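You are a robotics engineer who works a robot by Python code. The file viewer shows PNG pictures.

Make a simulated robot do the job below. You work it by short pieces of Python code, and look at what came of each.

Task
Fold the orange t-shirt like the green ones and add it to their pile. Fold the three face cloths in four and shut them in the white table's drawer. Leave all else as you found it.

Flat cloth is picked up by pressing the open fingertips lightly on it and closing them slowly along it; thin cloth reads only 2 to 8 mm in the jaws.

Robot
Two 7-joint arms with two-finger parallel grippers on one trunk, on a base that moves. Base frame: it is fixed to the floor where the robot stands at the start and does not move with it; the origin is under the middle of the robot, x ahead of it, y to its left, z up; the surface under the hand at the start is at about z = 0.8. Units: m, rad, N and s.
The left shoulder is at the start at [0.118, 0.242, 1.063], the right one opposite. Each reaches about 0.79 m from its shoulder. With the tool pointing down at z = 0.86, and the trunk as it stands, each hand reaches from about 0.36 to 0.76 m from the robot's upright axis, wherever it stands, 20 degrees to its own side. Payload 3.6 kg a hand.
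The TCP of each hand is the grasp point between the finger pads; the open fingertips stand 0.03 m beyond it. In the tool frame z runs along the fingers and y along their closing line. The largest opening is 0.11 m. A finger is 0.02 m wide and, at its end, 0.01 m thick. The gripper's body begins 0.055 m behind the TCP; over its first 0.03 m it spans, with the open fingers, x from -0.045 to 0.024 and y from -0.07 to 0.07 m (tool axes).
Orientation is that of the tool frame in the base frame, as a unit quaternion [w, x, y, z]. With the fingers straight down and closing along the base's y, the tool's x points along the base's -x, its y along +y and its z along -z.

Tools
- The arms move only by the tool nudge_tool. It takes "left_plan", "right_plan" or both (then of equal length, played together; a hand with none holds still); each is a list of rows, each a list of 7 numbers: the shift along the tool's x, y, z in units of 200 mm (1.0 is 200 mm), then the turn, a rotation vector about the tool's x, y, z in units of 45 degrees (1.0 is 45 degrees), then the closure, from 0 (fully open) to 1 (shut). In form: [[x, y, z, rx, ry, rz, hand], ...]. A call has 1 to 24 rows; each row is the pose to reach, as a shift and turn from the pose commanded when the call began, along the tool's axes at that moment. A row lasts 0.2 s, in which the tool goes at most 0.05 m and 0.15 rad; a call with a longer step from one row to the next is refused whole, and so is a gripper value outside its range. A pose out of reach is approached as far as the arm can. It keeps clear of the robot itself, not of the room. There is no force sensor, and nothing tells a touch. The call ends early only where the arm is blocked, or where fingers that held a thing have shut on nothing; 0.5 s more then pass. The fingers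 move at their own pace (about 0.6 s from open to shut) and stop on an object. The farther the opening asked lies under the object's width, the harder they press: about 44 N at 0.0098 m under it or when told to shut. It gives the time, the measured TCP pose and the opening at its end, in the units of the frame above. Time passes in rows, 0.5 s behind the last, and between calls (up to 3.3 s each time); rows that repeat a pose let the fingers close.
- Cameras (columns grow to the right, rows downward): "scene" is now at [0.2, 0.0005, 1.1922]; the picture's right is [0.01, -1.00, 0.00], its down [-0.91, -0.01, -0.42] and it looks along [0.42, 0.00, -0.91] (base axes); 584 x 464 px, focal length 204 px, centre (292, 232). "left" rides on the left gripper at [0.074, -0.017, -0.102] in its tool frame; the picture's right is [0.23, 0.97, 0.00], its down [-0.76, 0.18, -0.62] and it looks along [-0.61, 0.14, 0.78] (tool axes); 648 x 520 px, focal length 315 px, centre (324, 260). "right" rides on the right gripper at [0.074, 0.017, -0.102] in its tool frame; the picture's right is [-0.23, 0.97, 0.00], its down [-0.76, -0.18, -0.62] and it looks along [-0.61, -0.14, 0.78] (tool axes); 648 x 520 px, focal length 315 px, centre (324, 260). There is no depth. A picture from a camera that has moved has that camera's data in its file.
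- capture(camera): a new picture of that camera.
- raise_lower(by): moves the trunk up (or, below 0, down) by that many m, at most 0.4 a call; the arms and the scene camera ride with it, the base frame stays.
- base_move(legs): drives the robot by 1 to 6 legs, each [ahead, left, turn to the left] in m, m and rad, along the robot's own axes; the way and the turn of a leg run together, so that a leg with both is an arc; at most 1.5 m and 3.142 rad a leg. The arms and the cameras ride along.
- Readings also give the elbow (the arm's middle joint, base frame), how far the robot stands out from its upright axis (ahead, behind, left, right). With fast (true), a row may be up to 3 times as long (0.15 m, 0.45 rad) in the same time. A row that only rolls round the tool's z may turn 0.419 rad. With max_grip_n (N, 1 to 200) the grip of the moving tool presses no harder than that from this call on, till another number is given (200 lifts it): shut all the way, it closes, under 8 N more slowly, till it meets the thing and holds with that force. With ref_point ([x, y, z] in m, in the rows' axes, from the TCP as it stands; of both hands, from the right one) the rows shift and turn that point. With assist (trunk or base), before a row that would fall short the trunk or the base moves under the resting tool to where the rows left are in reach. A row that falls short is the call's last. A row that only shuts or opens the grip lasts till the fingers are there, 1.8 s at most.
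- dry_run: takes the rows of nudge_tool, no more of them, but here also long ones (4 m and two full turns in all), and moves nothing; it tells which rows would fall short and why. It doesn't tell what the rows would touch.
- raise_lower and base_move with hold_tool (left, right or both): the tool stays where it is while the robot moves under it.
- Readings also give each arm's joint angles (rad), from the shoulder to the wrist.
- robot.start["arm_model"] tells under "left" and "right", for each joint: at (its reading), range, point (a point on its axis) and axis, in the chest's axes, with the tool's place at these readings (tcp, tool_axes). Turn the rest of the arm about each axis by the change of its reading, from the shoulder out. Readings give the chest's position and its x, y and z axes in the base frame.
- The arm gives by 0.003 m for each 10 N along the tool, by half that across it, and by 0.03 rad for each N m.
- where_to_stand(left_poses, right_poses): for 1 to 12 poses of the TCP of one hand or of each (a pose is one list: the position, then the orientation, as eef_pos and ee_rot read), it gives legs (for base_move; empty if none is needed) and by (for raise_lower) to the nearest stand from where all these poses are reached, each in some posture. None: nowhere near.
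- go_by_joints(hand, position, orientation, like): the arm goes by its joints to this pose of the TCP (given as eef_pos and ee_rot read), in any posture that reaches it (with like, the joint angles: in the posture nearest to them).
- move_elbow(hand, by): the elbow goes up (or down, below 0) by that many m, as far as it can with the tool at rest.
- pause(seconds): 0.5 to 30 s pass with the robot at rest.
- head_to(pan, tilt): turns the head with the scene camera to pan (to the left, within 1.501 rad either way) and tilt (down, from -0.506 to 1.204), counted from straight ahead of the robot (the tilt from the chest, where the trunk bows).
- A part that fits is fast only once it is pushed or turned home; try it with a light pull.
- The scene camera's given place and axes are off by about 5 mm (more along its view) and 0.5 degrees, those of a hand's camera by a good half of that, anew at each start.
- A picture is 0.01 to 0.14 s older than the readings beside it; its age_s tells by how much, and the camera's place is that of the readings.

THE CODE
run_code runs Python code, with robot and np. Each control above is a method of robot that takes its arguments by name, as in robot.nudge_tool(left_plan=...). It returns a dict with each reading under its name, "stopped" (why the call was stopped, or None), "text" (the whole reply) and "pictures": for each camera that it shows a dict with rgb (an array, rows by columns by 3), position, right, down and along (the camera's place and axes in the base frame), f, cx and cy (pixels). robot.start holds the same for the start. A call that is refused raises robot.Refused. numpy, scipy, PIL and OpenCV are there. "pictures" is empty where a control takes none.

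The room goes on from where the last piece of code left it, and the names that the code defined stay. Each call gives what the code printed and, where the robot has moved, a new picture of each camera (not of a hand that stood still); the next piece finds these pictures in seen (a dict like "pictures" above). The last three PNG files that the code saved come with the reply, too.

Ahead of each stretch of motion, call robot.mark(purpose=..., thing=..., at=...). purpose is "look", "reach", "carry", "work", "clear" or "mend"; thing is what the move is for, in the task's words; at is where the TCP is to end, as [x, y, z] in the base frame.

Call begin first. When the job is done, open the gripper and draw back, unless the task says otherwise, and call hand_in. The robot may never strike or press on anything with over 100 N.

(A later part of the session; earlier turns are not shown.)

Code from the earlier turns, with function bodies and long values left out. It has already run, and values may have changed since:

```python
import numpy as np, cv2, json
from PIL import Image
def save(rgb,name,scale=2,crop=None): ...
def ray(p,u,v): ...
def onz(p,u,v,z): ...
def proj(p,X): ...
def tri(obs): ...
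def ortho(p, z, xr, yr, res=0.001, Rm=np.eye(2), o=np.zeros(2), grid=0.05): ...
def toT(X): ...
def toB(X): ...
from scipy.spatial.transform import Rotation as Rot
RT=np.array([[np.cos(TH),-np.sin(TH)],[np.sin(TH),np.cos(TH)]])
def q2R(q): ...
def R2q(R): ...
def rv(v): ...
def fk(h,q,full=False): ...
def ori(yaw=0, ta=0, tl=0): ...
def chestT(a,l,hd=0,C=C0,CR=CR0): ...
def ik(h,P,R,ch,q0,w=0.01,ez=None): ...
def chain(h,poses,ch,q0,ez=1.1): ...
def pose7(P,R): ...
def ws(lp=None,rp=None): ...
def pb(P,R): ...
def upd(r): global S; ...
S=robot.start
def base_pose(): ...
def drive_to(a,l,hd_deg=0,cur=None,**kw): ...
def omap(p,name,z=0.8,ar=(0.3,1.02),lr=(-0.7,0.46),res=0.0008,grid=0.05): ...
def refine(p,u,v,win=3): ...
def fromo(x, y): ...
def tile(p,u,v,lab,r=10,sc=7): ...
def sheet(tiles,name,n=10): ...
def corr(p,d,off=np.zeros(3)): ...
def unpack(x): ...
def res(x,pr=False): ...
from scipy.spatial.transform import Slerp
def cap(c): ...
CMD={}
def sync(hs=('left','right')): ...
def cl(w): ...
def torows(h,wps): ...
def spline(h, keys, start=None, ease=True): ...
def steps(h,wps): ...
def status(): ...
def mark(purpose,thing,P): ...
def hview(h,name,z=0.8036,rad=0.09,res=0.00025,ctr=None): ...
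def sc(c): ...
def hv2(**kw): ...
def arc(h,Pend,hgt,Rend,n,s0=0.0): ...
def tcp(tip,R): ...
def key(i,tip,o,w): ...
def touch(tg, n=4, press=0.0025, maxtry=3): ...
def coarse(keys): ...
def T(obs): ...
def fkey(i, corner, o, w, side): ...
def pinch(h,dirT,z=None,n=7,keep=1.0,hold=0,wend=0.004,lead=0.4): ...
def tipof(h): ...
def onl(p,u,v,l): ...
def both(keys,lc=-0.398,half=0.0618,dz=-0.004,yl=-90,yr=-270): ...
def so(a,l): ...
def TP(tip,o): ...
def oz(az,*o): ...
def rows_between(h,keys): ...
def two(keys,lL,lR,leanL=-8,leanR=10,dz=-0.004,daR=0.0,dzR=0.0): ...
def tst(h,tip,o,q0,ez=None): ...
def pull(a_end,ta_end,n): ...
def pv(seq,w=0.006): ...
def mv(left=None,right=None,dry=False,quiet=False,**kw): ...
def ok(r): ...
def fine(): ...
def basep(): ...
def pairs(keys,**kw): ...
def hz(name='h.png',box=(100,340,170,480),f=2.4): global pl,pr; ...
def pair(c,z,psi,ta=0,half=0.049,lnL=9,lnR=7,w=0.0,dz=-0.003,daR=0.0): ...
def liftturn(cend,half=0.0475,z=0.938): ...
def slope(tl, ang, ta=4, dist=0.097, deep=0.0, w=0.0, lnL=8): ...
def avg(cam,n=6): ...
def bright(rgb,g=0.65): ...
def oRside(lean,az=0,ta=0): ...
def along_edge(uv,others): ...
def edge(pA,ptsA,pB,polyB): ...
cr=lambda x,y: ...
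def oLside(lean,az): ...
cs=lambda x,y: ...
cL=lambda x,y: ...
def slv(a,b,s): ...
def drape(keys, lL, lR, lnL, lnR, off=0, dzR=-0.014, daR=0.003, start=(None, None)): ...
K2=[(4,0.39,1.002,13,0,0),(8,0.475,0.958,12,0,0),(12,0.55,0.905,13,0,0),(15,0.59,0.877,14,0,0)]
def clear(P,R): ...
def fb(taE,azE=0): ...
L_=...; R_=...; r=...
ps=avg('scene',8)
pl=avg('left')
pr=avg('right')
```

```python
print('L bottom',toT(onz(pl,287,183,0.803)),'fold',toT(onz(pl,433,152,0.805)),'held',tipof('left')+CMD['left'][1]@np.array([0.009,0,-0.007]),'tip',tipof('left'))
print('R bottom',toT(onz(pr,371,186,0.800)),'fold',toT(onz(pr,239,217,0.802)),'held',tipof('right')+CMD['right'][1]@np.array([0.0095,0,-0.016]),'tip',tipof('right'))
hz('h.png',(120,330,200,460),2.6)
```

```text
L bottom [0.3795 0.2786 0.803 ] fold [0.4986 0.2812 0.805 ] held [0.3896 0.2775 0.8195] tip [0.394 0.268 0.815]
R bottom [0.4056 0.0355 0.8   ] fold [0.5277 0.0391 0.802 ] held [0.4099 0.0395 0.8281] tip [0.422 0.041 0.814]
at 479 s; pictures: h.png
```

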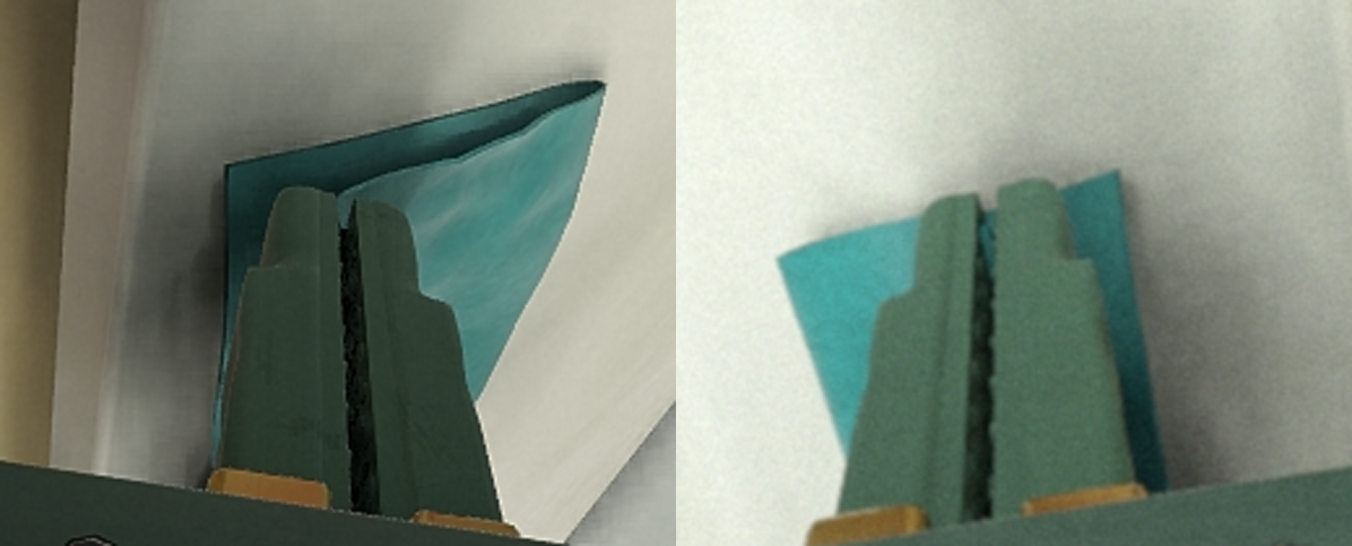

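```python
tl,tr=tipof('left'),tipof('right');RL,RR=CMD['left'][1],CMD['right'][1]
def mid(Ra,Rb,s): return Slerp([0,1],Rot.from_matrix([Ra,Rb]))(s).as_matrix()
RLe=ori(-35,14,-4);RRe=ori(-225,8,0)
L2=spline('left',[key(2,tl+[-0.003,0,0.003],RL,0.012),key(4,tl+[-0.020,0,0.008],RL,0.016),key(7,tl+[-0.03,0.004,0.04],mid(RL,RLe,0.08),0.022),key(15,(0.385,0.29,0.90),RLe,0.044)])
R2=spline('right',[key(2,tr+[-0.003,0,0.003],RR,0.012),key(4,tr+[-0.028,0.002,0.011],RR,0.016),key(7,tr+[-0.04,0.0,0.045],mid(RR,RRe,0.08),0.022),key(15,(0.46,0.01,0.90),RRe,0.044)])
r=mv(left=L2,right=R2,dry=True);print(r['text'][:400])
if ok(r):
    mark('clear','teal face cloth',L2[-1][0])
    mv(left=L2,right=R2);status()
    ps=avg('scene',10);pl=avg('left');pr=avg('right');save(bright(ps['rgb']),'s.png',8,(225,160,350,240))
    omap(ps,'o.png',0.805,(0.34,0.58),(-0.02,0.33),0.0004,0.05)
```

```text
left 15 max step [0.014 0.124]
right 15 max step [0.019 0.131]
every row is in reach
every row is in reach
left P [0.3771 0.2919 0.929 ] dev mm [-0.6 -0.2 -0. ] rot dev [-0.  -0.2 -0. ] w 0.0439 q [1.915, 0.707, -1.477, 2.058, 2.051, -1.874, 1.337] elb [0.24 0.58 1.08]
right P [0.455  0.0108 0.9303] dev mm [-0.8  0.8  0.6] rot dev [ 0.2  0.  -0. ] w 0.0439 q [2.222, 0.527, -1.92, 1.623, -1.845, 1.588, 1.351] elb [ 0.25 -0.22  1.16]
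t 483.3 stopped None chest [-0.0325  0.1568  1.0679]
left P [0.3771 0.2919 0.929 ] dev mm [-0.6 -0.2 -0. ] rot dev [-0.  -0.2 -0. ] w 0.0439 q [1.915, 0.707, -1.477, 2.058, 2.051, -1.874, 1.337] elb [0.24 0.58 1.08]
right P [0.455  0.0108 0.9303] dev mm [-0.8  0.8  0.6] rot dev [ 0.2  0.  -0. ] w 0.0439 q [2.222, 0.527, -1.92, 1.623, -1.845, 1.588, 1.351] elb [ 0.25 -0.22  1.16]
t 483.3 stopped None chest [-0.0325  0.1568  1.0679]
at 483 s; pictures: scene, right, left, s.png, o.png
```

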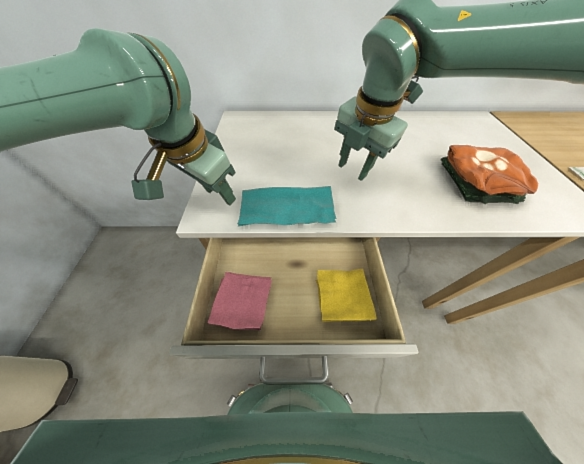

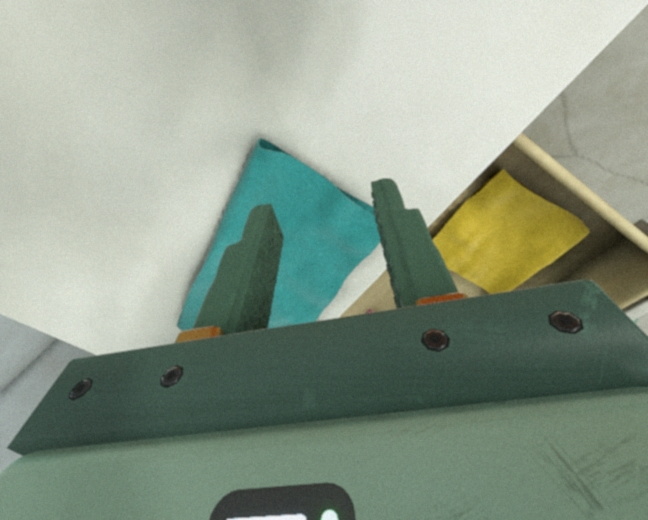

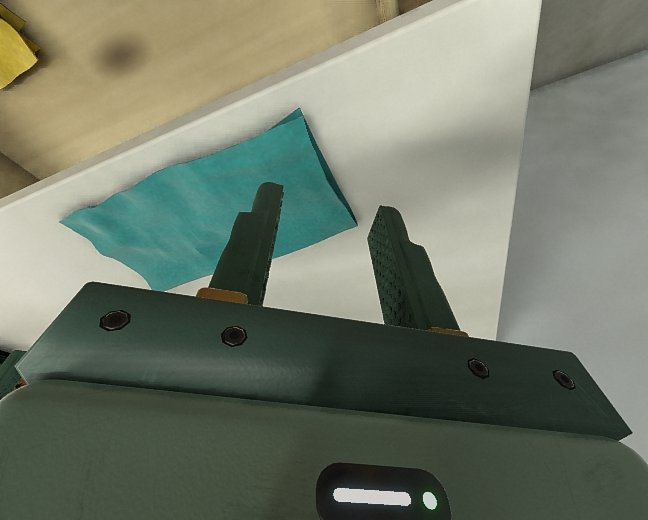

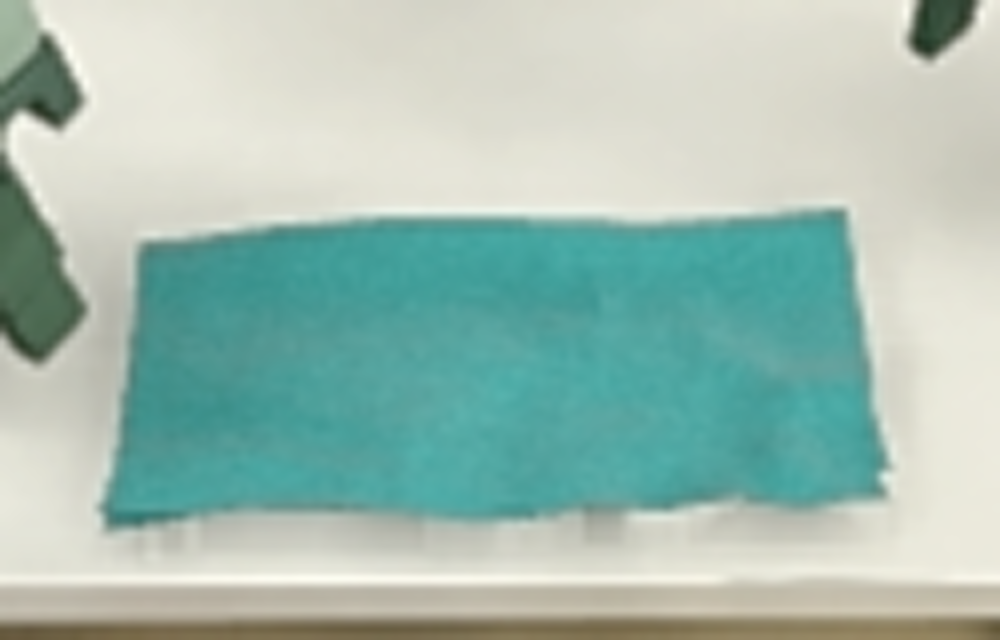

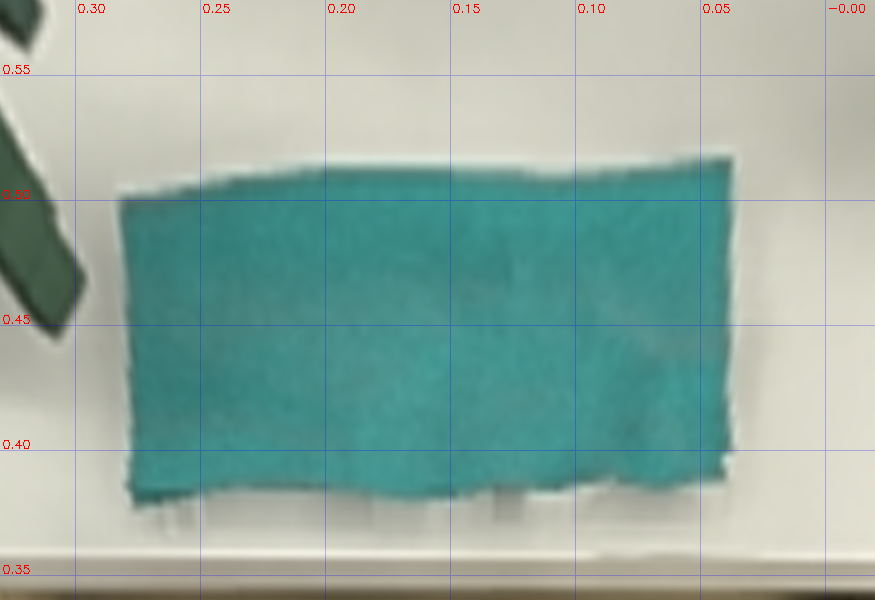

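```python
from scipy.spatial import cKDTree
def handpts():
    p=[(x,y,z) for x in np.linspace(-0.047,0.026,6) for y in np.linspace(-0.07,0.07,11) for z in(-0.055,-0.07,-0.085)]
    p+=[(x,y,z) for x in np.linspace(-0.05,0.03,6) for y in np.linspace(-0.05,0.05,8) for z in(-0.1,-0.115,-0.13)]
    p+=[(0.045*np.cos(t),0.045*np.sin(t),z) for t in np.linspace(0,6.28,20) for z in np.arange(-0.14,-0.26,-0.02)]
    return np.array(p)
HP=handpts()
def gap(L,R): return [round(float(cKDTree(l[0]+HP@l[1].T).query(r[0]+HP@r[1].T)[0].min()),3) for l,r in zip(L,R)]
oLp,oRp=ori(0,9,0),ori(-180,-7,0)
L2=spline('left',[key(5,(0.39,0.235,0.882),ori(-12,12,0),0.044),key(11,(0.410,0.162,0.826),oLp,0.044)])
R2=spline('right',[key(5,(0.505,0.075,0.882),ori(-195,-3,0),0.044),key(11,(0.508,0.164,0.823),oRp,0.044)])
print(gap(L2,R2))
r=mv(left=L2,right=R2,dry=True);print(r['text'][:400])
if ok(r) and min(gap(L2,R2))>0.012:
    mark('reach','teal face cloth middle line',L2[-1][0])
    mv(left=L2,right=R2);status()
    ps=avg('scene',4);hz('h.png',(60,330,170,480),2.4)
```

```text
[0.14, 0.123, 0.106, 0.092, 0.077, 0.065, 0.053, 0.043, 0.035, 0.031, 0.029]
left 11 max step [0.02 0.08]
right 11 max step [0.022 0.111]
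every row is in reach
every row is in reach
left P [0.4047 0.1617 0.8553] dev mm [-0.6 -0.3 -0.3] rot dev [ 0.   0.1 -0.1] w 0.0439 q [1.569, 0.197, -1.292, 1.627, 1.925, -2.203, 2.103] elb [0.29 0.43 0.98]
right P [0.511  0.1649 0.8539] dev mm [-0.7  0.9  1.1] rot dev [-0.1 -0.   0.1] w 0.0439 q [1.885, -0.293, -2.033, 0.316, -1.655, 1.902, -0.042] elb [0.28 0.03 1.06]
t 486.9 stopped None chest [-0.0325  0.1568  1.0681]
left P [0.4047 0.1617 0.8553] dev mm [-0.6 -0.3 -0.3] rot dev [ 0.   0.1 -0.1] w 0.0439 q [1.569, 0.197, -1.292, 1.627, 1.925, -2.203, 2.103] elb [0.29 0.43 0.98]
right P [0.511  0.1649 0.8539] dev mm [-0.7  0.9  1.1] rot dev [-0.1 -0.   0.1] w 0.0439 q [1.885, -0.293, -2.033, 0.316, -1.655, 1.902, -0.042] elb [0.28 0.03 1.06]
t 486.9 stopped None chest [-0.0325  0.1568  1.0681]
at 487 s; pictures: scene, right, left, h.png
```

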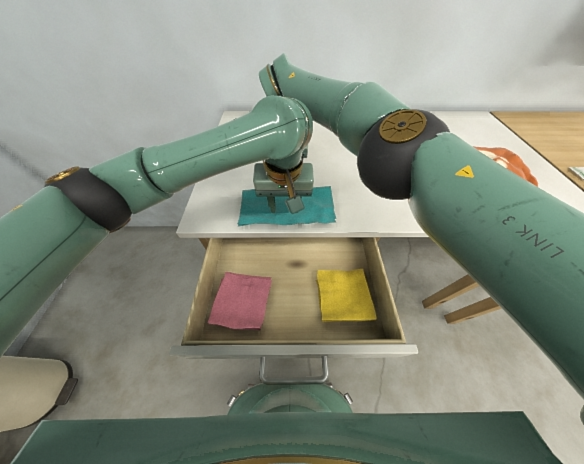

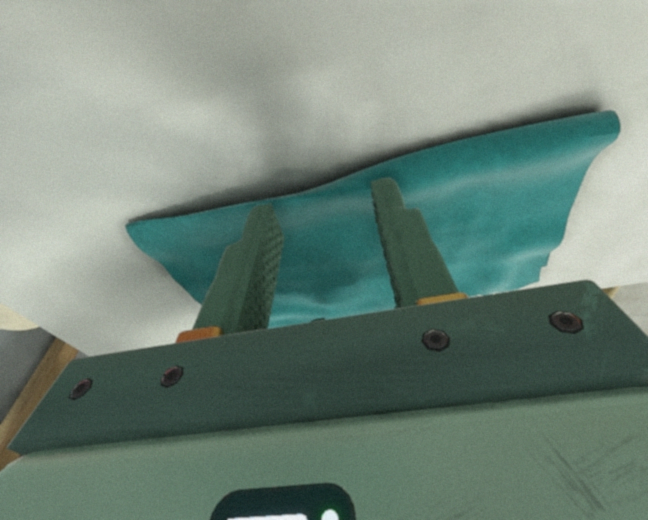

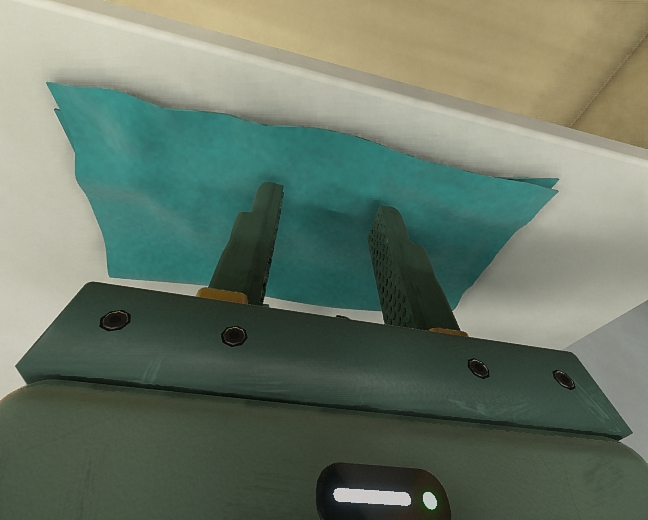

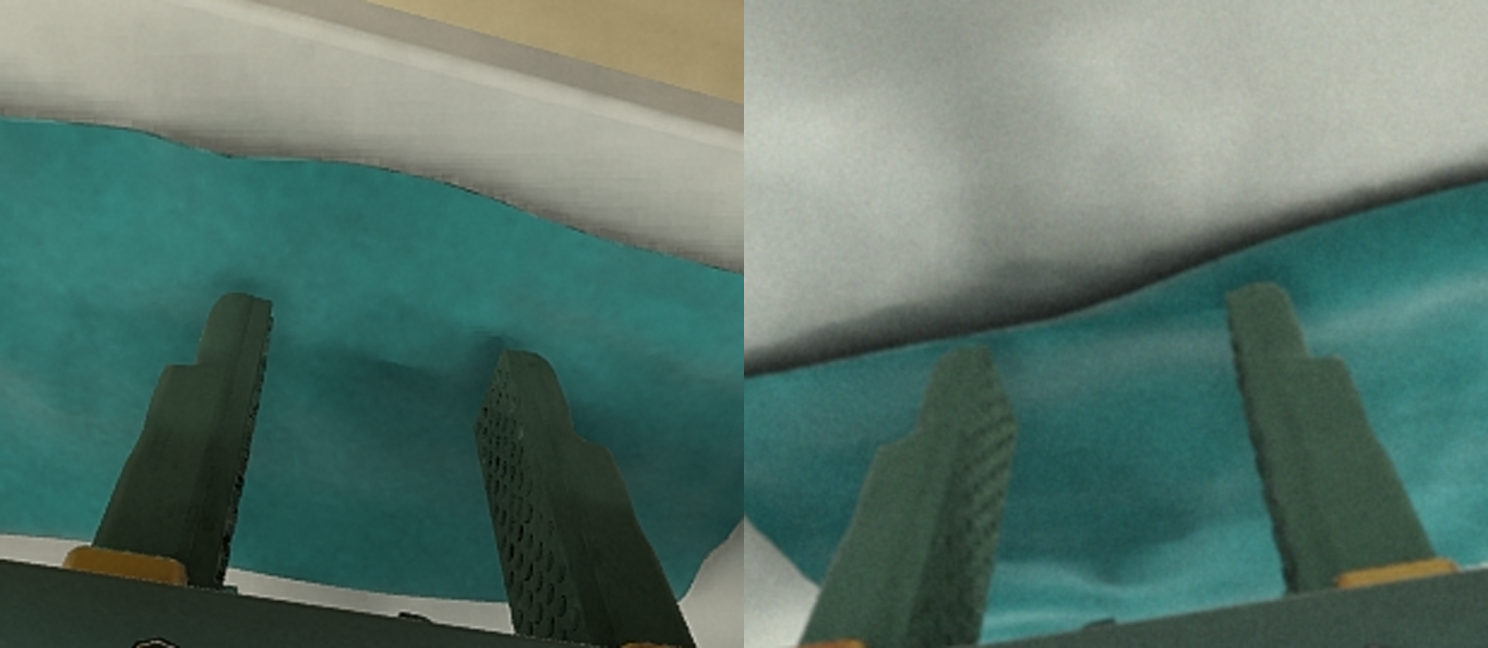

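```python
pl=avg('left');pr=avg('right')
a=ortho(pl,0.804,(0.35,0.55),(0.01,0.31),res=0.0004,Rm=RT,grid=0.02)
b=ortho(pr,0.803,(0.35,0.55),(0.01,0.31),res=0.0004,Rm=RT,grid=0.02)
Image.fromarray(np.vstack([bright(a),bright(b)])).save('o.png')
for nm,uv in[('top near R',(47,82)),('bot near R',(54,109)),('far R',(108,277)),('bot near L',(559,179)),('top near L',(558,191)),('mid',(310,126))]:
    print(nm,np.round(toT(onz(pl,*uv,0.804)),4))
for nm,uv in[('far L',(126,226)),('far R',(620,118)),('f1',(260,200)),('f2',(320,187)),('f3',(385,162))]:
    print(nm,np.round(toT(onz(pr,*uv,0.803)),4))
print('fold line by two cameras')
E=edge(pl,[(270,298),(300,303),(340,308),(375,310)],pr,[(126,224),(260,200),(320,187),(385,162),(500,131),(612,111)])
for X_,e in E: print(np.round(X_,4),round(e,2))
```

```text
top near R [0.3878 0.0377 0.804 ]
bot near R [0.3992 0.0362 0.804 ]
far R [0.5203 0.0275 0.804 ]
bot near L [0.3775 0.2718 0.804 ]
top near L [0.3836 0.2766 0.804 ]
mid [0.3804 0.1465 0.804 ]
far L [0.5108 0.2777 0.803 ]
far R [0.511  0.0325 0.803 ]
f1 [0.509  0.2004 0.803 ]
f2 [0.509  0.1684 0.803 ]
f3 [0.5149 0.1351 0.803 ]
fold line by two cameras
[0.5147 0.1421 0.8048] 0.2
[0.5121 0.1646 0.807 ] 0.46
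[0.5113 0.1953 0.8066] 0.21
[0.5106 0.2233 0.8039] 0.58
at 487 s; pictures: o.png
```

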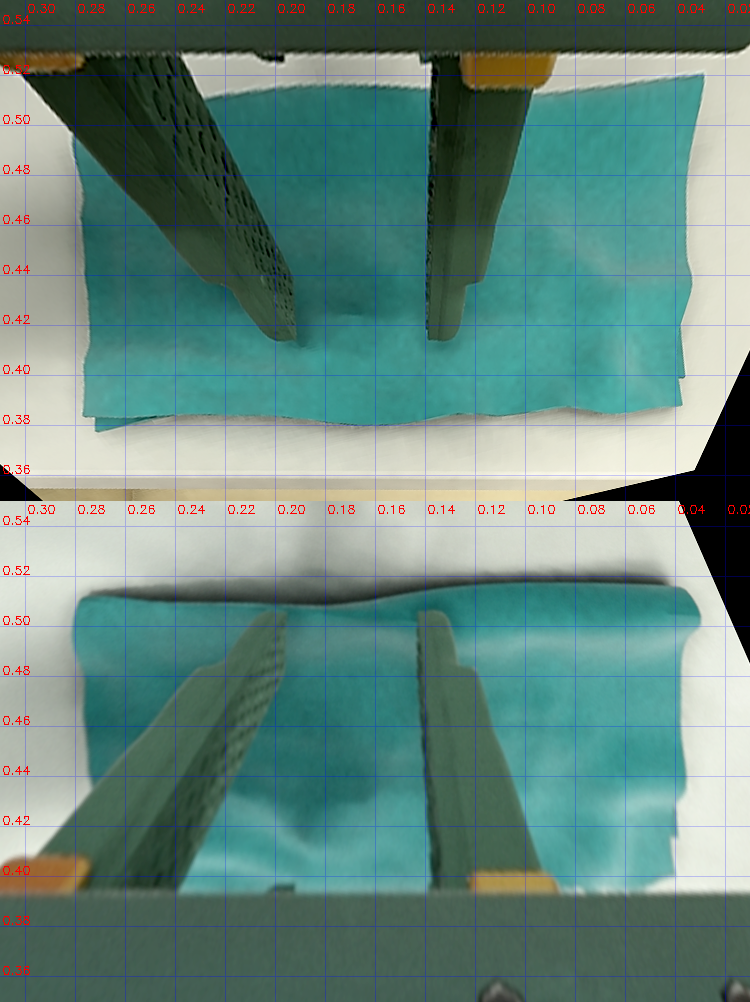

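```python
L2=spline('left',[key(4,(0.411,0.160,0.801),oLp,0.044)])
R2=spline('right',[key(4,(0.506,0.162,0.798),oRp,0.044)])
mv(left=L2,right=R2);status()
hz('h.png',(60,330,170,480),2.4)
```

```text
left P [0.406  0.1601 0.8338] dev mm [-0.3  0.1  3.2] rot dev [-0.  -0.1 -0.1] w 0.0439 q [1.518, 0.19, -1.295, 1.606, 1.847, -2.166, 2.061] elb [0.28 0.43 0.97]
right P [0.5086 0.1627 0.8308] dev mm [-1.   0.7  3. ] rot dev [-0.2 -0.3 -0. ] w 0.0439 q [1.852, -0.269, -2.023, 0.367, -1.656, 1.834, 0.016] elb [0.28 0.02 1.05]
t 487.9 stopped None chest [-0.0337  0.1567  1.0686]
left P [0.406  0.1601 0.8338] dev mm [-0.3  0.1  3.2] rot dev [-0.  -0.1 -0.1] w 0.0439 q [1.518, 0.19, -1.295, 1.606, 1.847, -2.166, 2.061] elb [0.28 0.43 0.97]
right P [0.5086 0.1627 0.8308] dev mm [-1.   0.7  3. ] rot dev [-0.2 -0.3 -0. ] w 0.0439 q [1.852, -0.269, -2.023, 0.367, -1.656, 1.834, 0.016] elb [0.28 0.02 1.05]
t 487.9 stopped None chest [-0.0337  0.1567  1.0686]
at 488 s; pictures: scene, right, left, h.png
```

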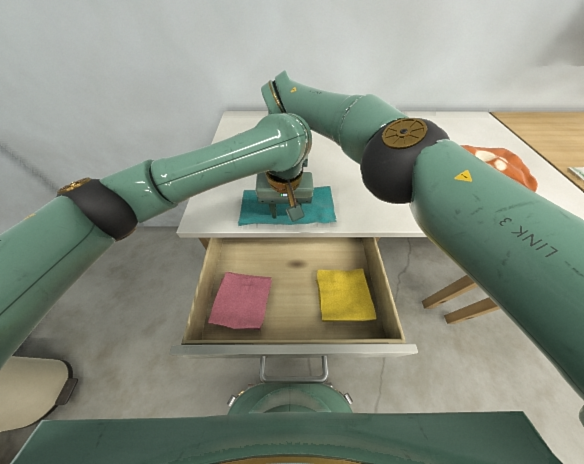

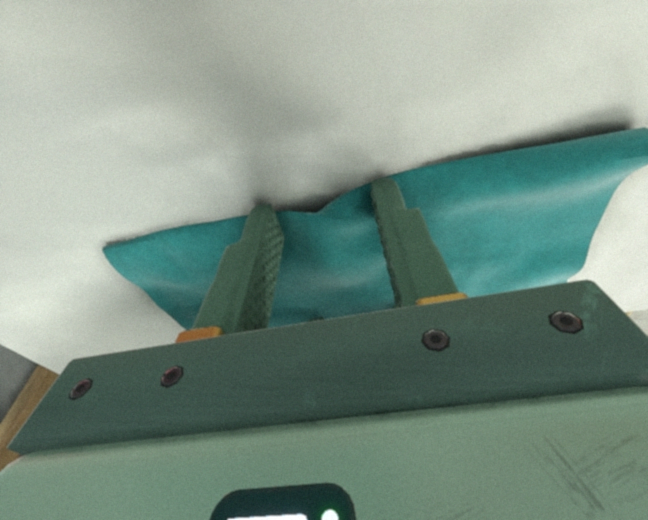

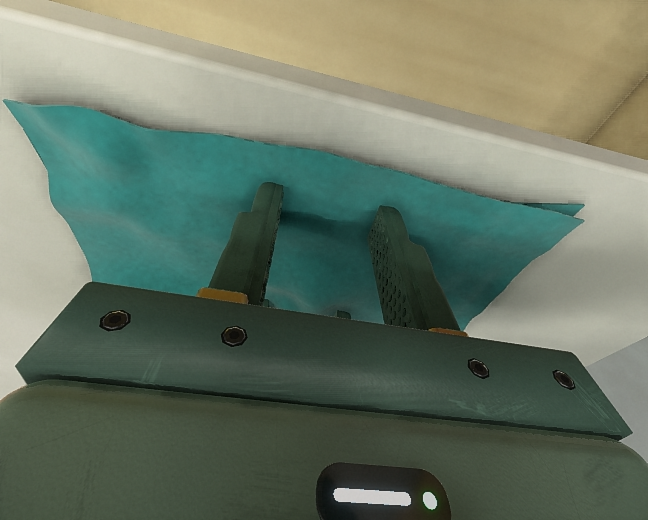

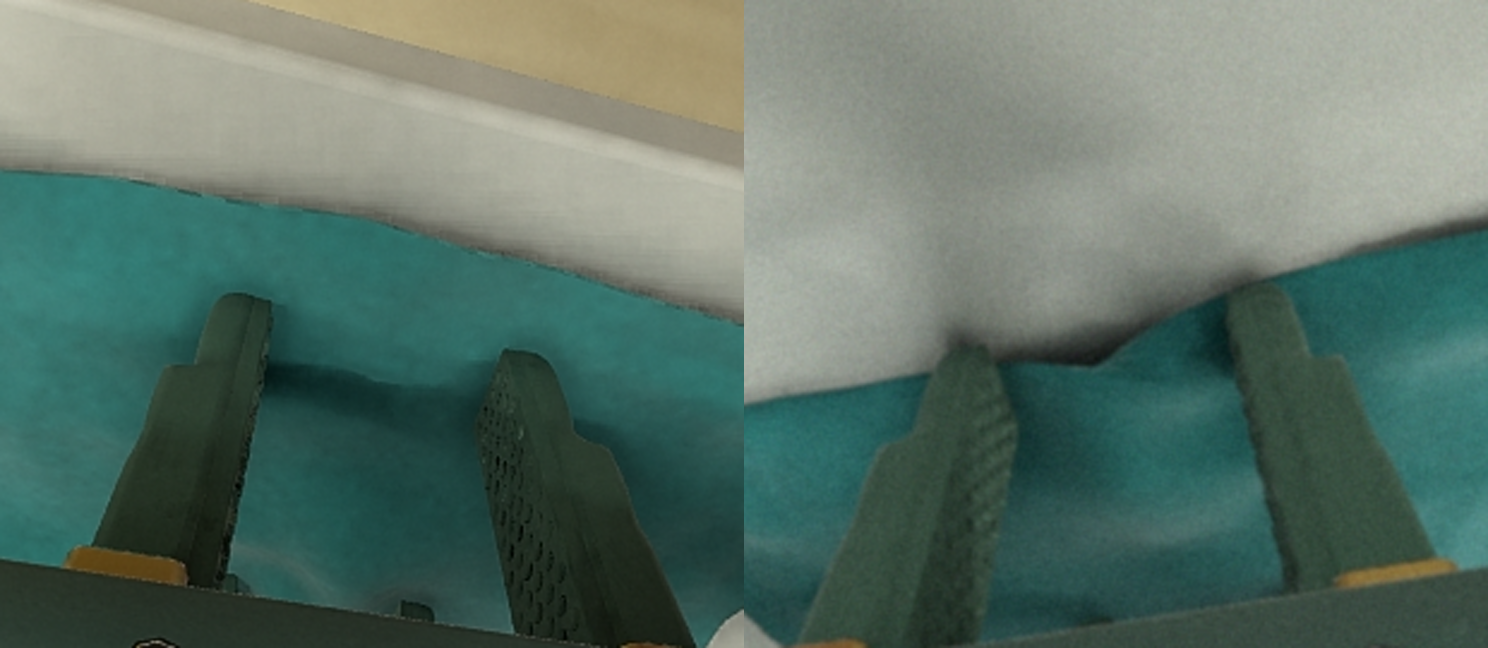

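```python
mv(left=pinch('left',(0,0),n=6,keep=0,hold=1),right=pinch('right',(0,0),n=6,keep=0,hold=1));status()
hz('h.png',(60,330,170,480),2.4)
ps=avg('scene',6);save(bright(ps['rgb']),'s.png',8,(225,160,350,240))
```

```text
left P [0.4058 0.1596 0.834 ] dev mm [-0.5 -0.4  3.4] rot dev [ 0.1 -0.2 -0.2] w 0.0083 q [1.522, 0.187, -1.299, 1.604, 1.848, -2.168, 2.063] elb [0.28 0.43 0.97]
right P [0.5086 0.1623 0.8307] dev mm [-1.1  0.3  2.9] rot dev [-0.1 -0.3  0.3] w 0.0023 q [1.855, -0.262, -2.023, 0.382, -1.655, 1.829, 0.021] elb [0.28 0.02 1.05]
t 504.9 stopped None chest [-0.0336  0.1567  1.0684]
left P [0.4058 0.1596 0.834 ] dev mm [-0.5 -0.4  3.4] rot dev [ 0.1 -0.2 -0.2] w 0.0083 q [1.522, 0.187, -1.299, 1.604, 1.848, -2.168, 2.063] elb [0.28 0.43 0.97]
right P [0.5086 0.1623 0.8307] dev mm [-1.1  0.3  2.9] rot dev [-0.1 -0.3  0.3] w 0.0023 q [1.855, -0.262, -2.023, 0.382, -1.655, 1.829, 0.021] elb [0.28 0.02 1.05]
t 504.9 stopped None chest [-0.0336  0.1567  1.0684]
at 505 s; pictures: scene, right, left, h.png, s.png
```

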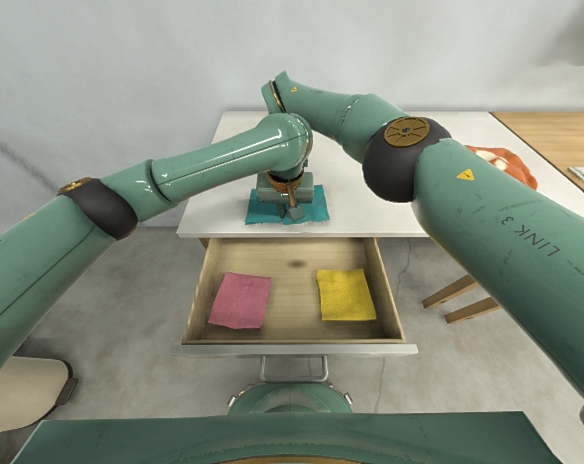

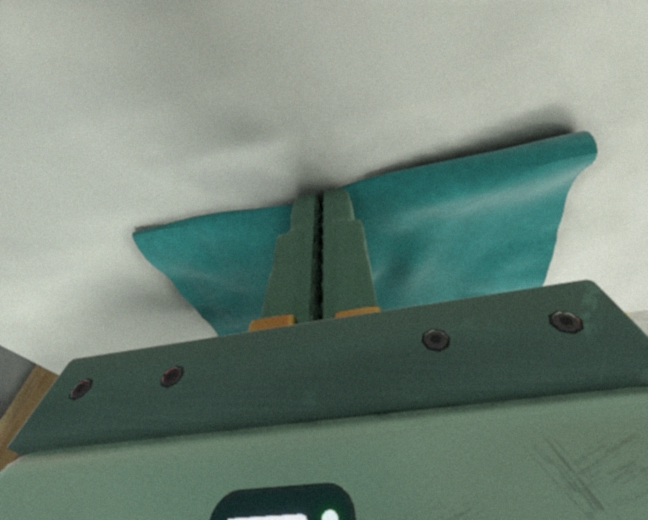

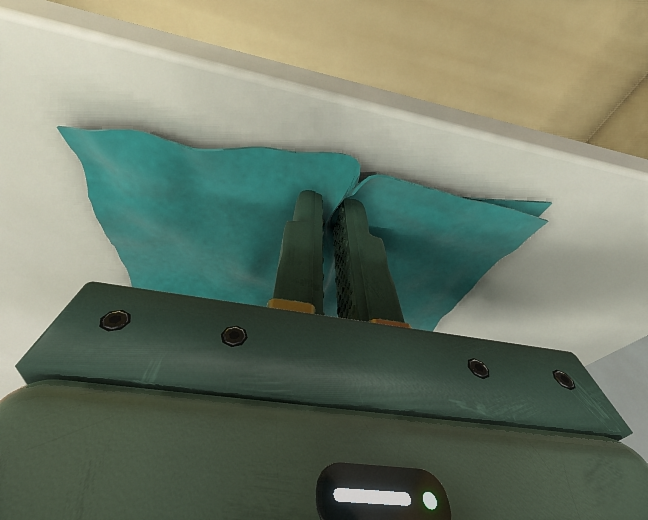

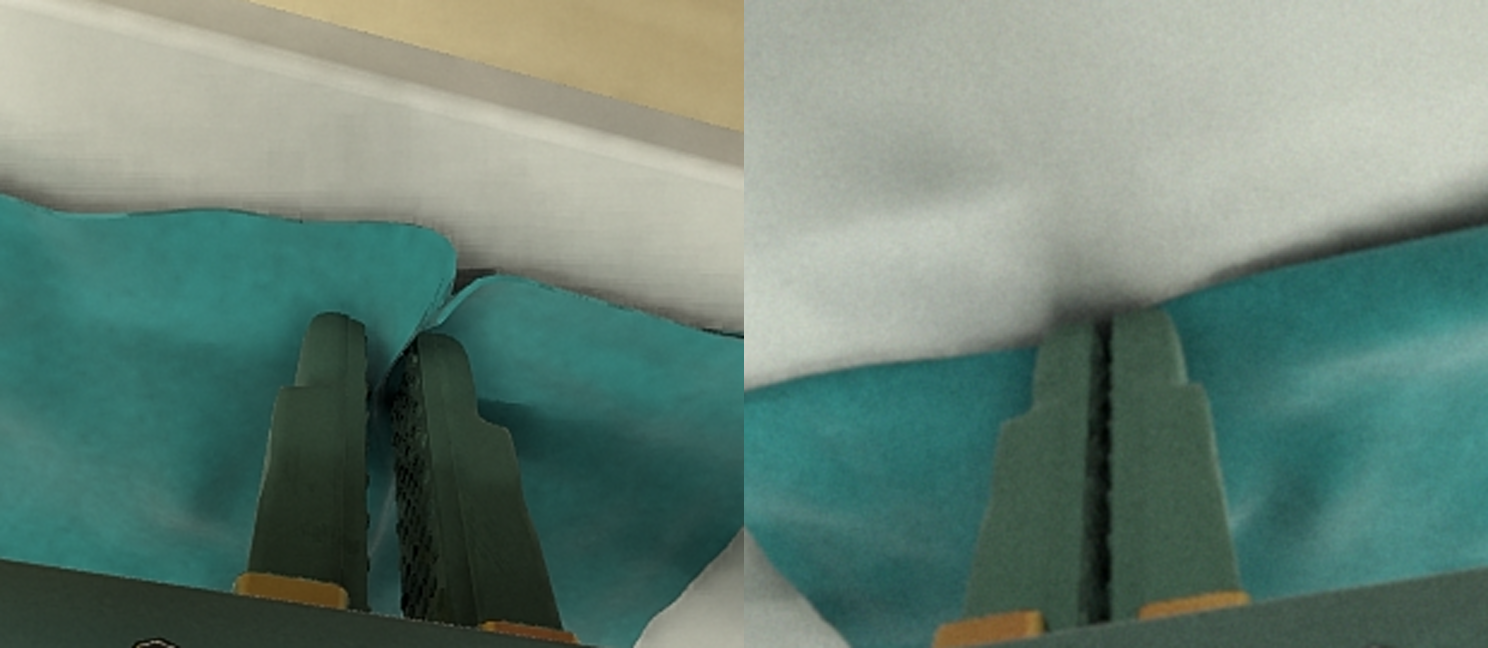

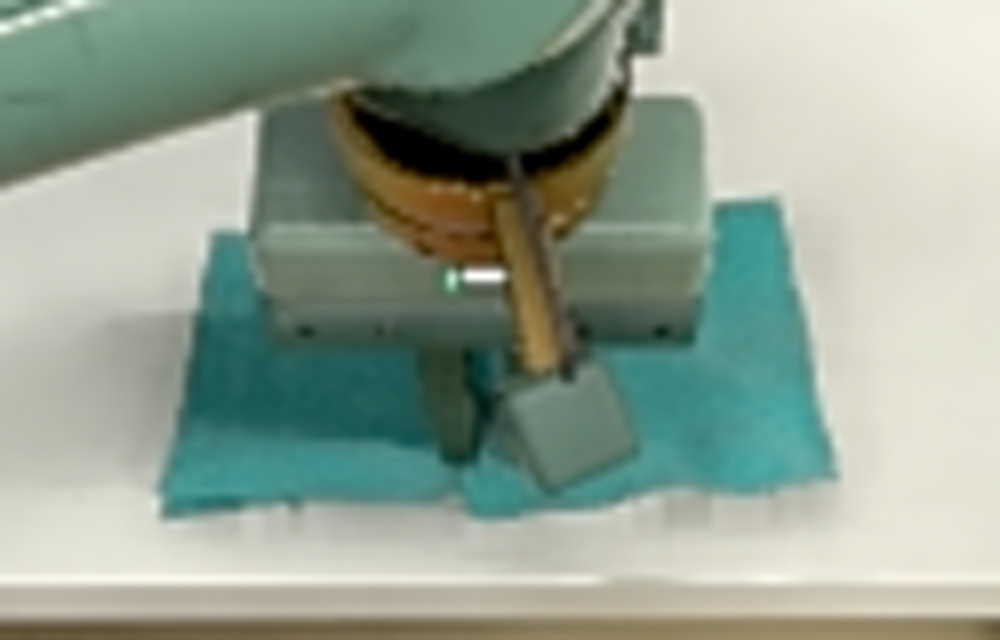

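```python
pl=avg('left');pr=avg('right')
a=ortho(pl,0.804,(0.35,0.55),(0.01,0.31),res=0.0004,Rm=RT,grid=0.02)
b=ortho(pr,0.803,(0.35,0.55),(0.01,0.31),res=0.0004,Rm=RT,grid=0.02)
Image.fromarray(np.vstack([bright(a),bright(b)])).save('o.png')
for nm,uv in[('top near R',(57,126)),('bot near L',(551,203)),('top near L',(549,221))]:
    print(nm,np.round(toT(onz(pl,*uv,0.804)),4))
for nm,uv in[('far L',(133,231)),('far R',(594,137))]:
    print(nm,np.round(toT(onz(pr,*uv,0.803)),4))
save(bright(pl['rgb']),'l.png',6,(270,130,420,320))
print(S['text'][-900:])
```

```text
top near R [0.3944 0.0489 0.804 ]
bot near L [0.3809 0.2554 0.804 ]
top near L [0.3901 0.2621 0.804 ]
far L [0.5187 0.2527 0.803 ]
far R [0.5171 0.0564 0.803 ]
time: 504.9
left_eef_pos: [0.4354, 0.0241, 0.834]
left_ee_rot: [0.079, 0.16, 0.984, -0.012]
left_grip_width: 0.0083
left_joint angles: [1.522, 0.187, -1.299, 1.604, 1.848, -2.168, 2.063]
left_elbow: [0.4039, 0.318, 0.9709]
right_eef_pos: [0.5338, -0.0056, 0.8307]
right_ee_rot: [-0.008, 0.986, -0.156, -0.058]
right_grip_width: 0.0023
right_joint angles: [1.855, -0.262, -2.023, 0.382, -1.655, 1.829, 0.021]
right_elbow: [0.2729, -0.0682, 1.053]
left joints allow a turn about the tool's z of: [5.236, -1.047]
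right joints allow a turn about the tool's z of: [2.967, -2.967]
trunk travel left (down, up): [-0.181, 0.582]
robot x, y, heading: [-0.0776, 0.1889, -0.319]
stands out: [0.75, 0.31, 0.34, 0.31]
chest position: [0.0173, 0.1593, 1.0684]
chest axes: [[0.9133, -0.3021, -0.2731], [0.314, 0.9494, 0.0], [0.2593, -0.0858, 0.962]]
head pan, tilt: [-0.002, 0.949]
at 505 s; pictures: o.png, l.png
```

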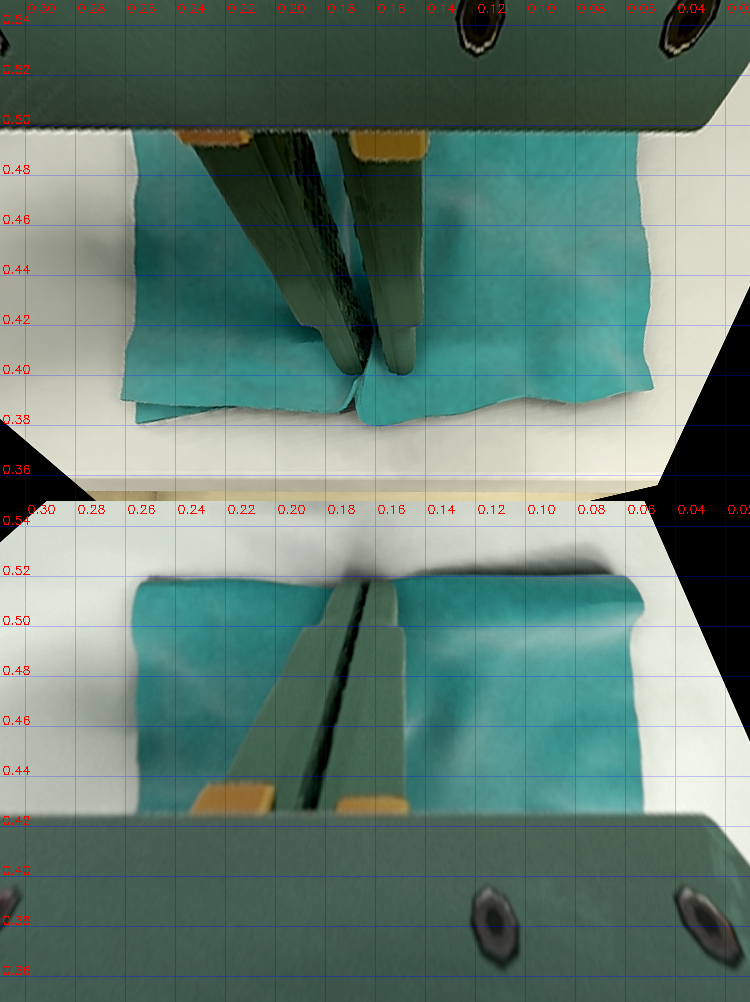

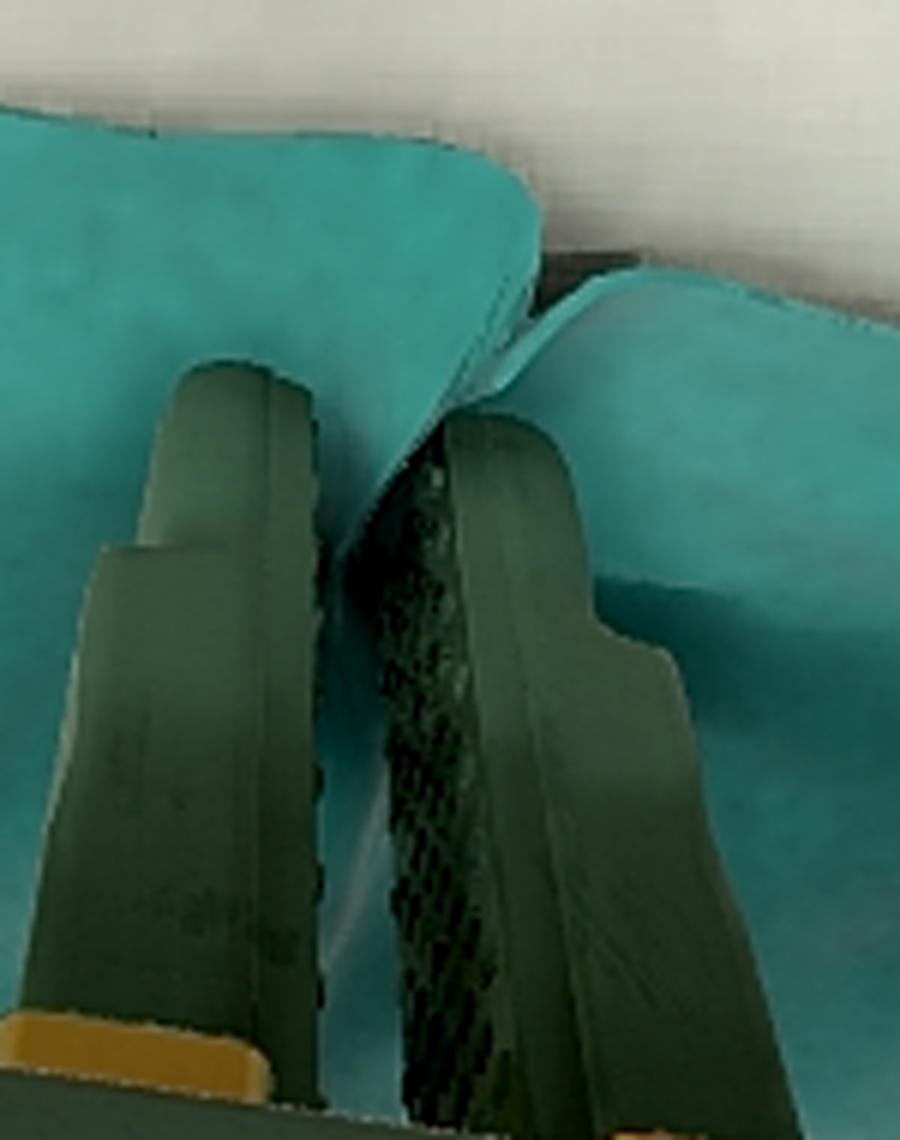

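```python
tl,tr=tipof('left'),tipof('right')
L2=spline('left',[key(5,tl+[0,0,0.04],oLp,0)]);R2=spline('right',[key(5,tr+[0,0,0.04],oRp,0)])
mark('work','teal face cloth: second fold',L2[-1][0])
mv(left=L2,right=R2);status()
pl=avg('left');pr=avg('right')
save(bright(pl['rgb']),'l.png',3,(130,40,500,330))
ps=avg('scene',8);save(bright(ps['rgb']),'s.png',9,(235,160,340,240))
```

```text
left P [0.4065 0.1604 0.8707] dev mm [0.2 0.4 0.1] rot dev [ 0.1 -0.1 -0.2] w 0.0043 q [1.602, 0.187, -1.285, 1.616, 1.969, -2.229, 2.121] elb [0.29 0.43 1.  ]
right P [0.5087 0.1625 0.8688] dev mm [-1.   0.5  1. ] rot dev [-0.2 -0.2  0.3] w 0.0023 q [1.936, -0.241, -2.016, 0.435, -1.648, 1.89, 0.014] elb [0.28 0.01 1.08]
t 506.4 stopped None chest [-0.0327  0.1568  1.0685]
left P [0.4065 0.1604 0.8707] dev mm [0.2 0.4 0.1] rot dev [ 0.1 -0.1 -0.2] w 0.0043 q [1.602, 0.187, -1.285, 1.616, 1.969, -2.229, 2.121] elb [0.29 0.43 1.  ]
right P [0.5087 0.1625 0.8688] dev mm [-1.   0.5  1. ] rot dev [-0.2 -0.2  0.3] w 0.0023 q [1.936, -0.241, -2.016, 0.435, -1.648, 1.89, 0.014] elb [0.28 0.01 1.08]
t 506.4 stopped None chest [-0.0327  0.1568  1.0685]
at 506 s; pictures: scene, right, left, l.png, s.png
```

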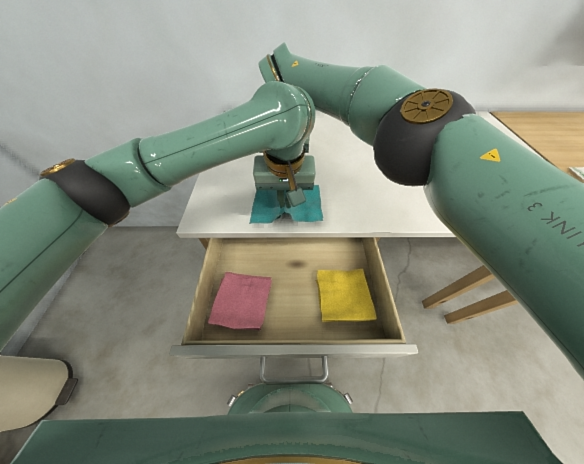

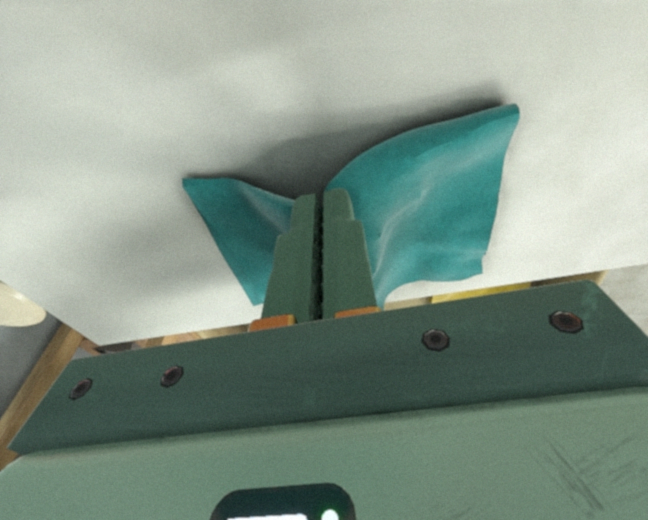

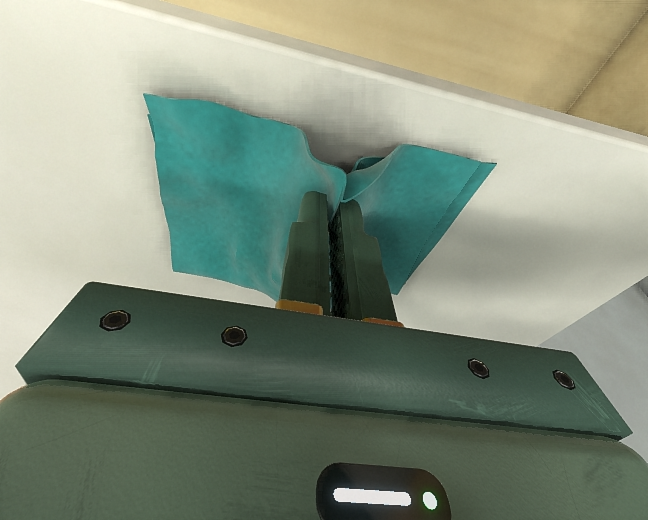

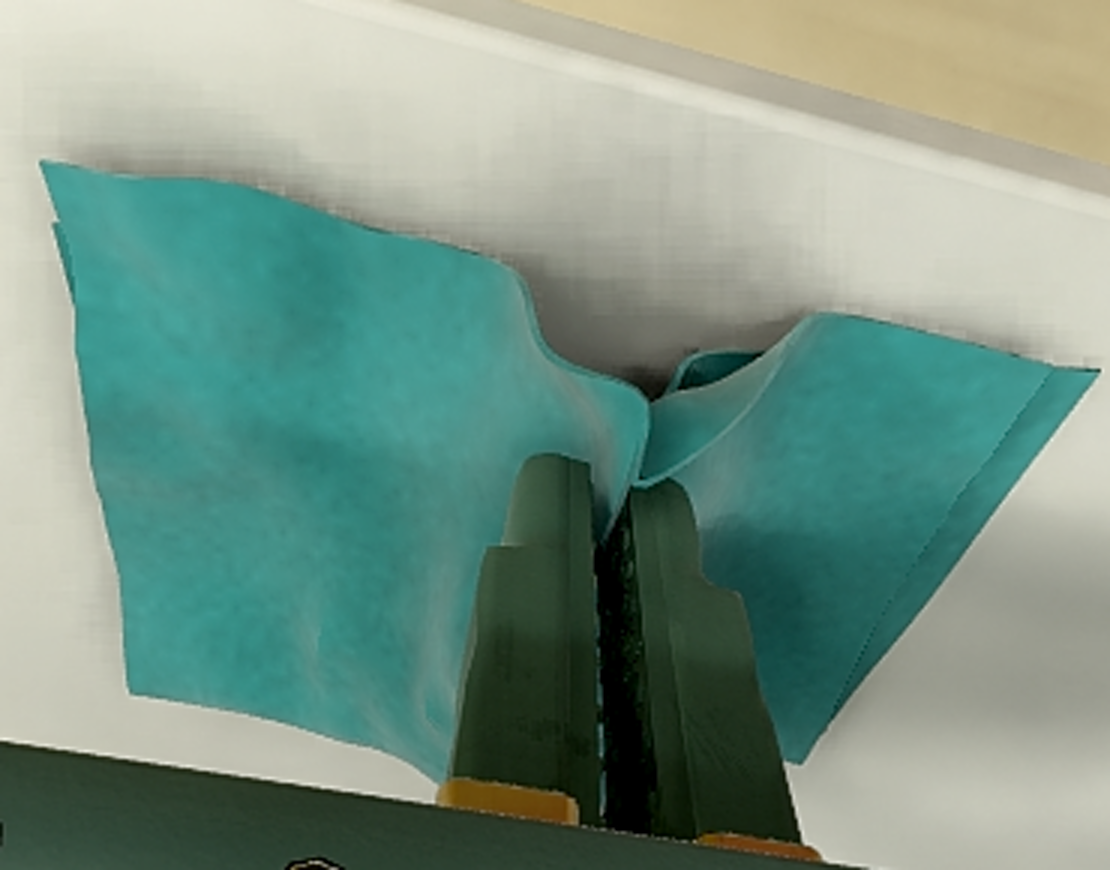

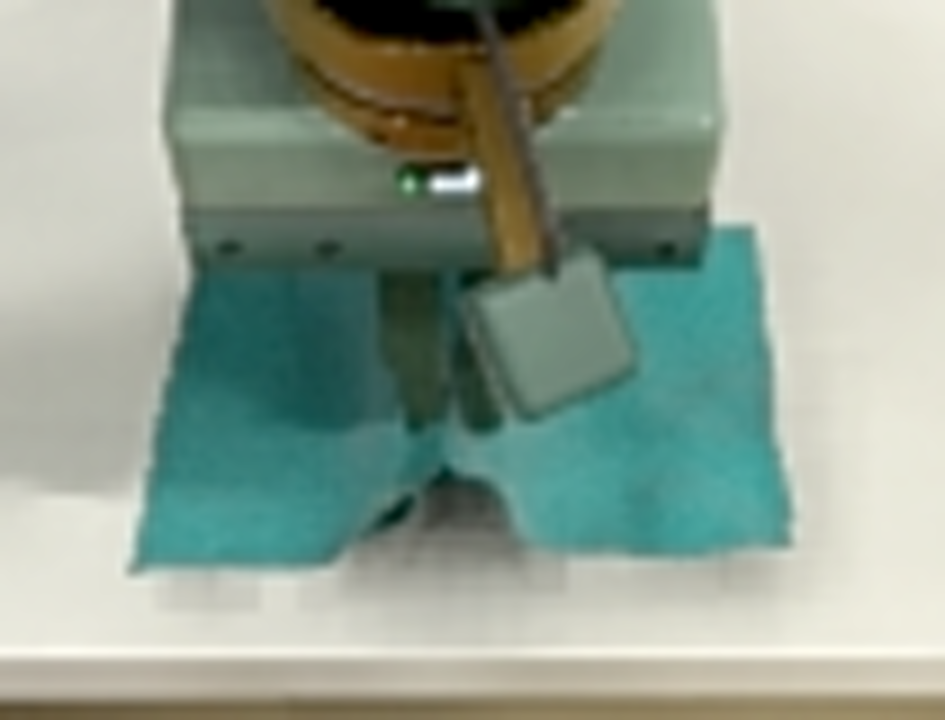

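```python
lc=0.134;half=0.045
L2,R2=liftturn((0.405,lc),half)
print(gap(L2,R2))
r=mv(left=L2,right=R2,dry=True);print(r['text'][:500])
if ok(r):
    mark('carry','teal face cloth',L2[-1][0])
    mv(left=L2,right=R2);status()
    ps=avg('scene',4);save(bright(ps['rgb']),'s.png',5,(210,110,390,280));hz('h.png',(20,330,170,480),2.2)
```

```text
[0.026, 0.026, 0.026, 0.026, 0.026, 0.026, 0.025, 0.025, 0.025, 0.025, 0.024, 0.024, 0.024, 0.023, 0.023, 0.023, 0.022, 0.021, 0.021]
left 19 max step [0.021 0.149]
right 19 max step [0.021 0.149]
every row is in reach
every row is in reach
left P [0.4026 0.1833 0.9673] dev mm [-0.3 -0.4 -0.3] rot dev [-0.2  0.1 -0. ] w 0.004 q [1.662, 0.248, -1.026, 1.635, 2.32, -2.443, 0.649] elb [0.29 0.45 1.02]
right P [0.4062 0.0865 0.9652] dev mm [-0.7  1.2  0.5] rot dev [ 0.1  0.1 -0.1] w 0.0023 q [2.222, 0.449, -1.773, 1.691, -1.745, 1.623, 2.281] elb [ 0.26 -0.19  1.16]
t 511.1 stopped None chest [-0.0327  0.1565  1.0683]
left P [0.4026 0.1833 0.9673] dev mm [-0.3 -0.4 -0.3] rot dev [-0.2  0.1 -0. ] w 0.004 q [1.662, 0.248, -1.026, 1.635, 2.32, -2.443, 0.649] elb [0.29 0.45 1.02]
right P [0.4062 0.0865 0.9652] dev mm [-0.7  1.2  0.5] rot dev [ 0.1  0.1 -0.1] w 0.0023 q [2.222, 0.449, -1.773, 1.691, -1.745, 1.623, 2.281] elb [ 0.26 -0.19  1.16]
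t 511.1 stopped None chest [-0.0327  0.1565  1.0683]
at 512 s; pictures: scene, right, left, s.png, h.png
```

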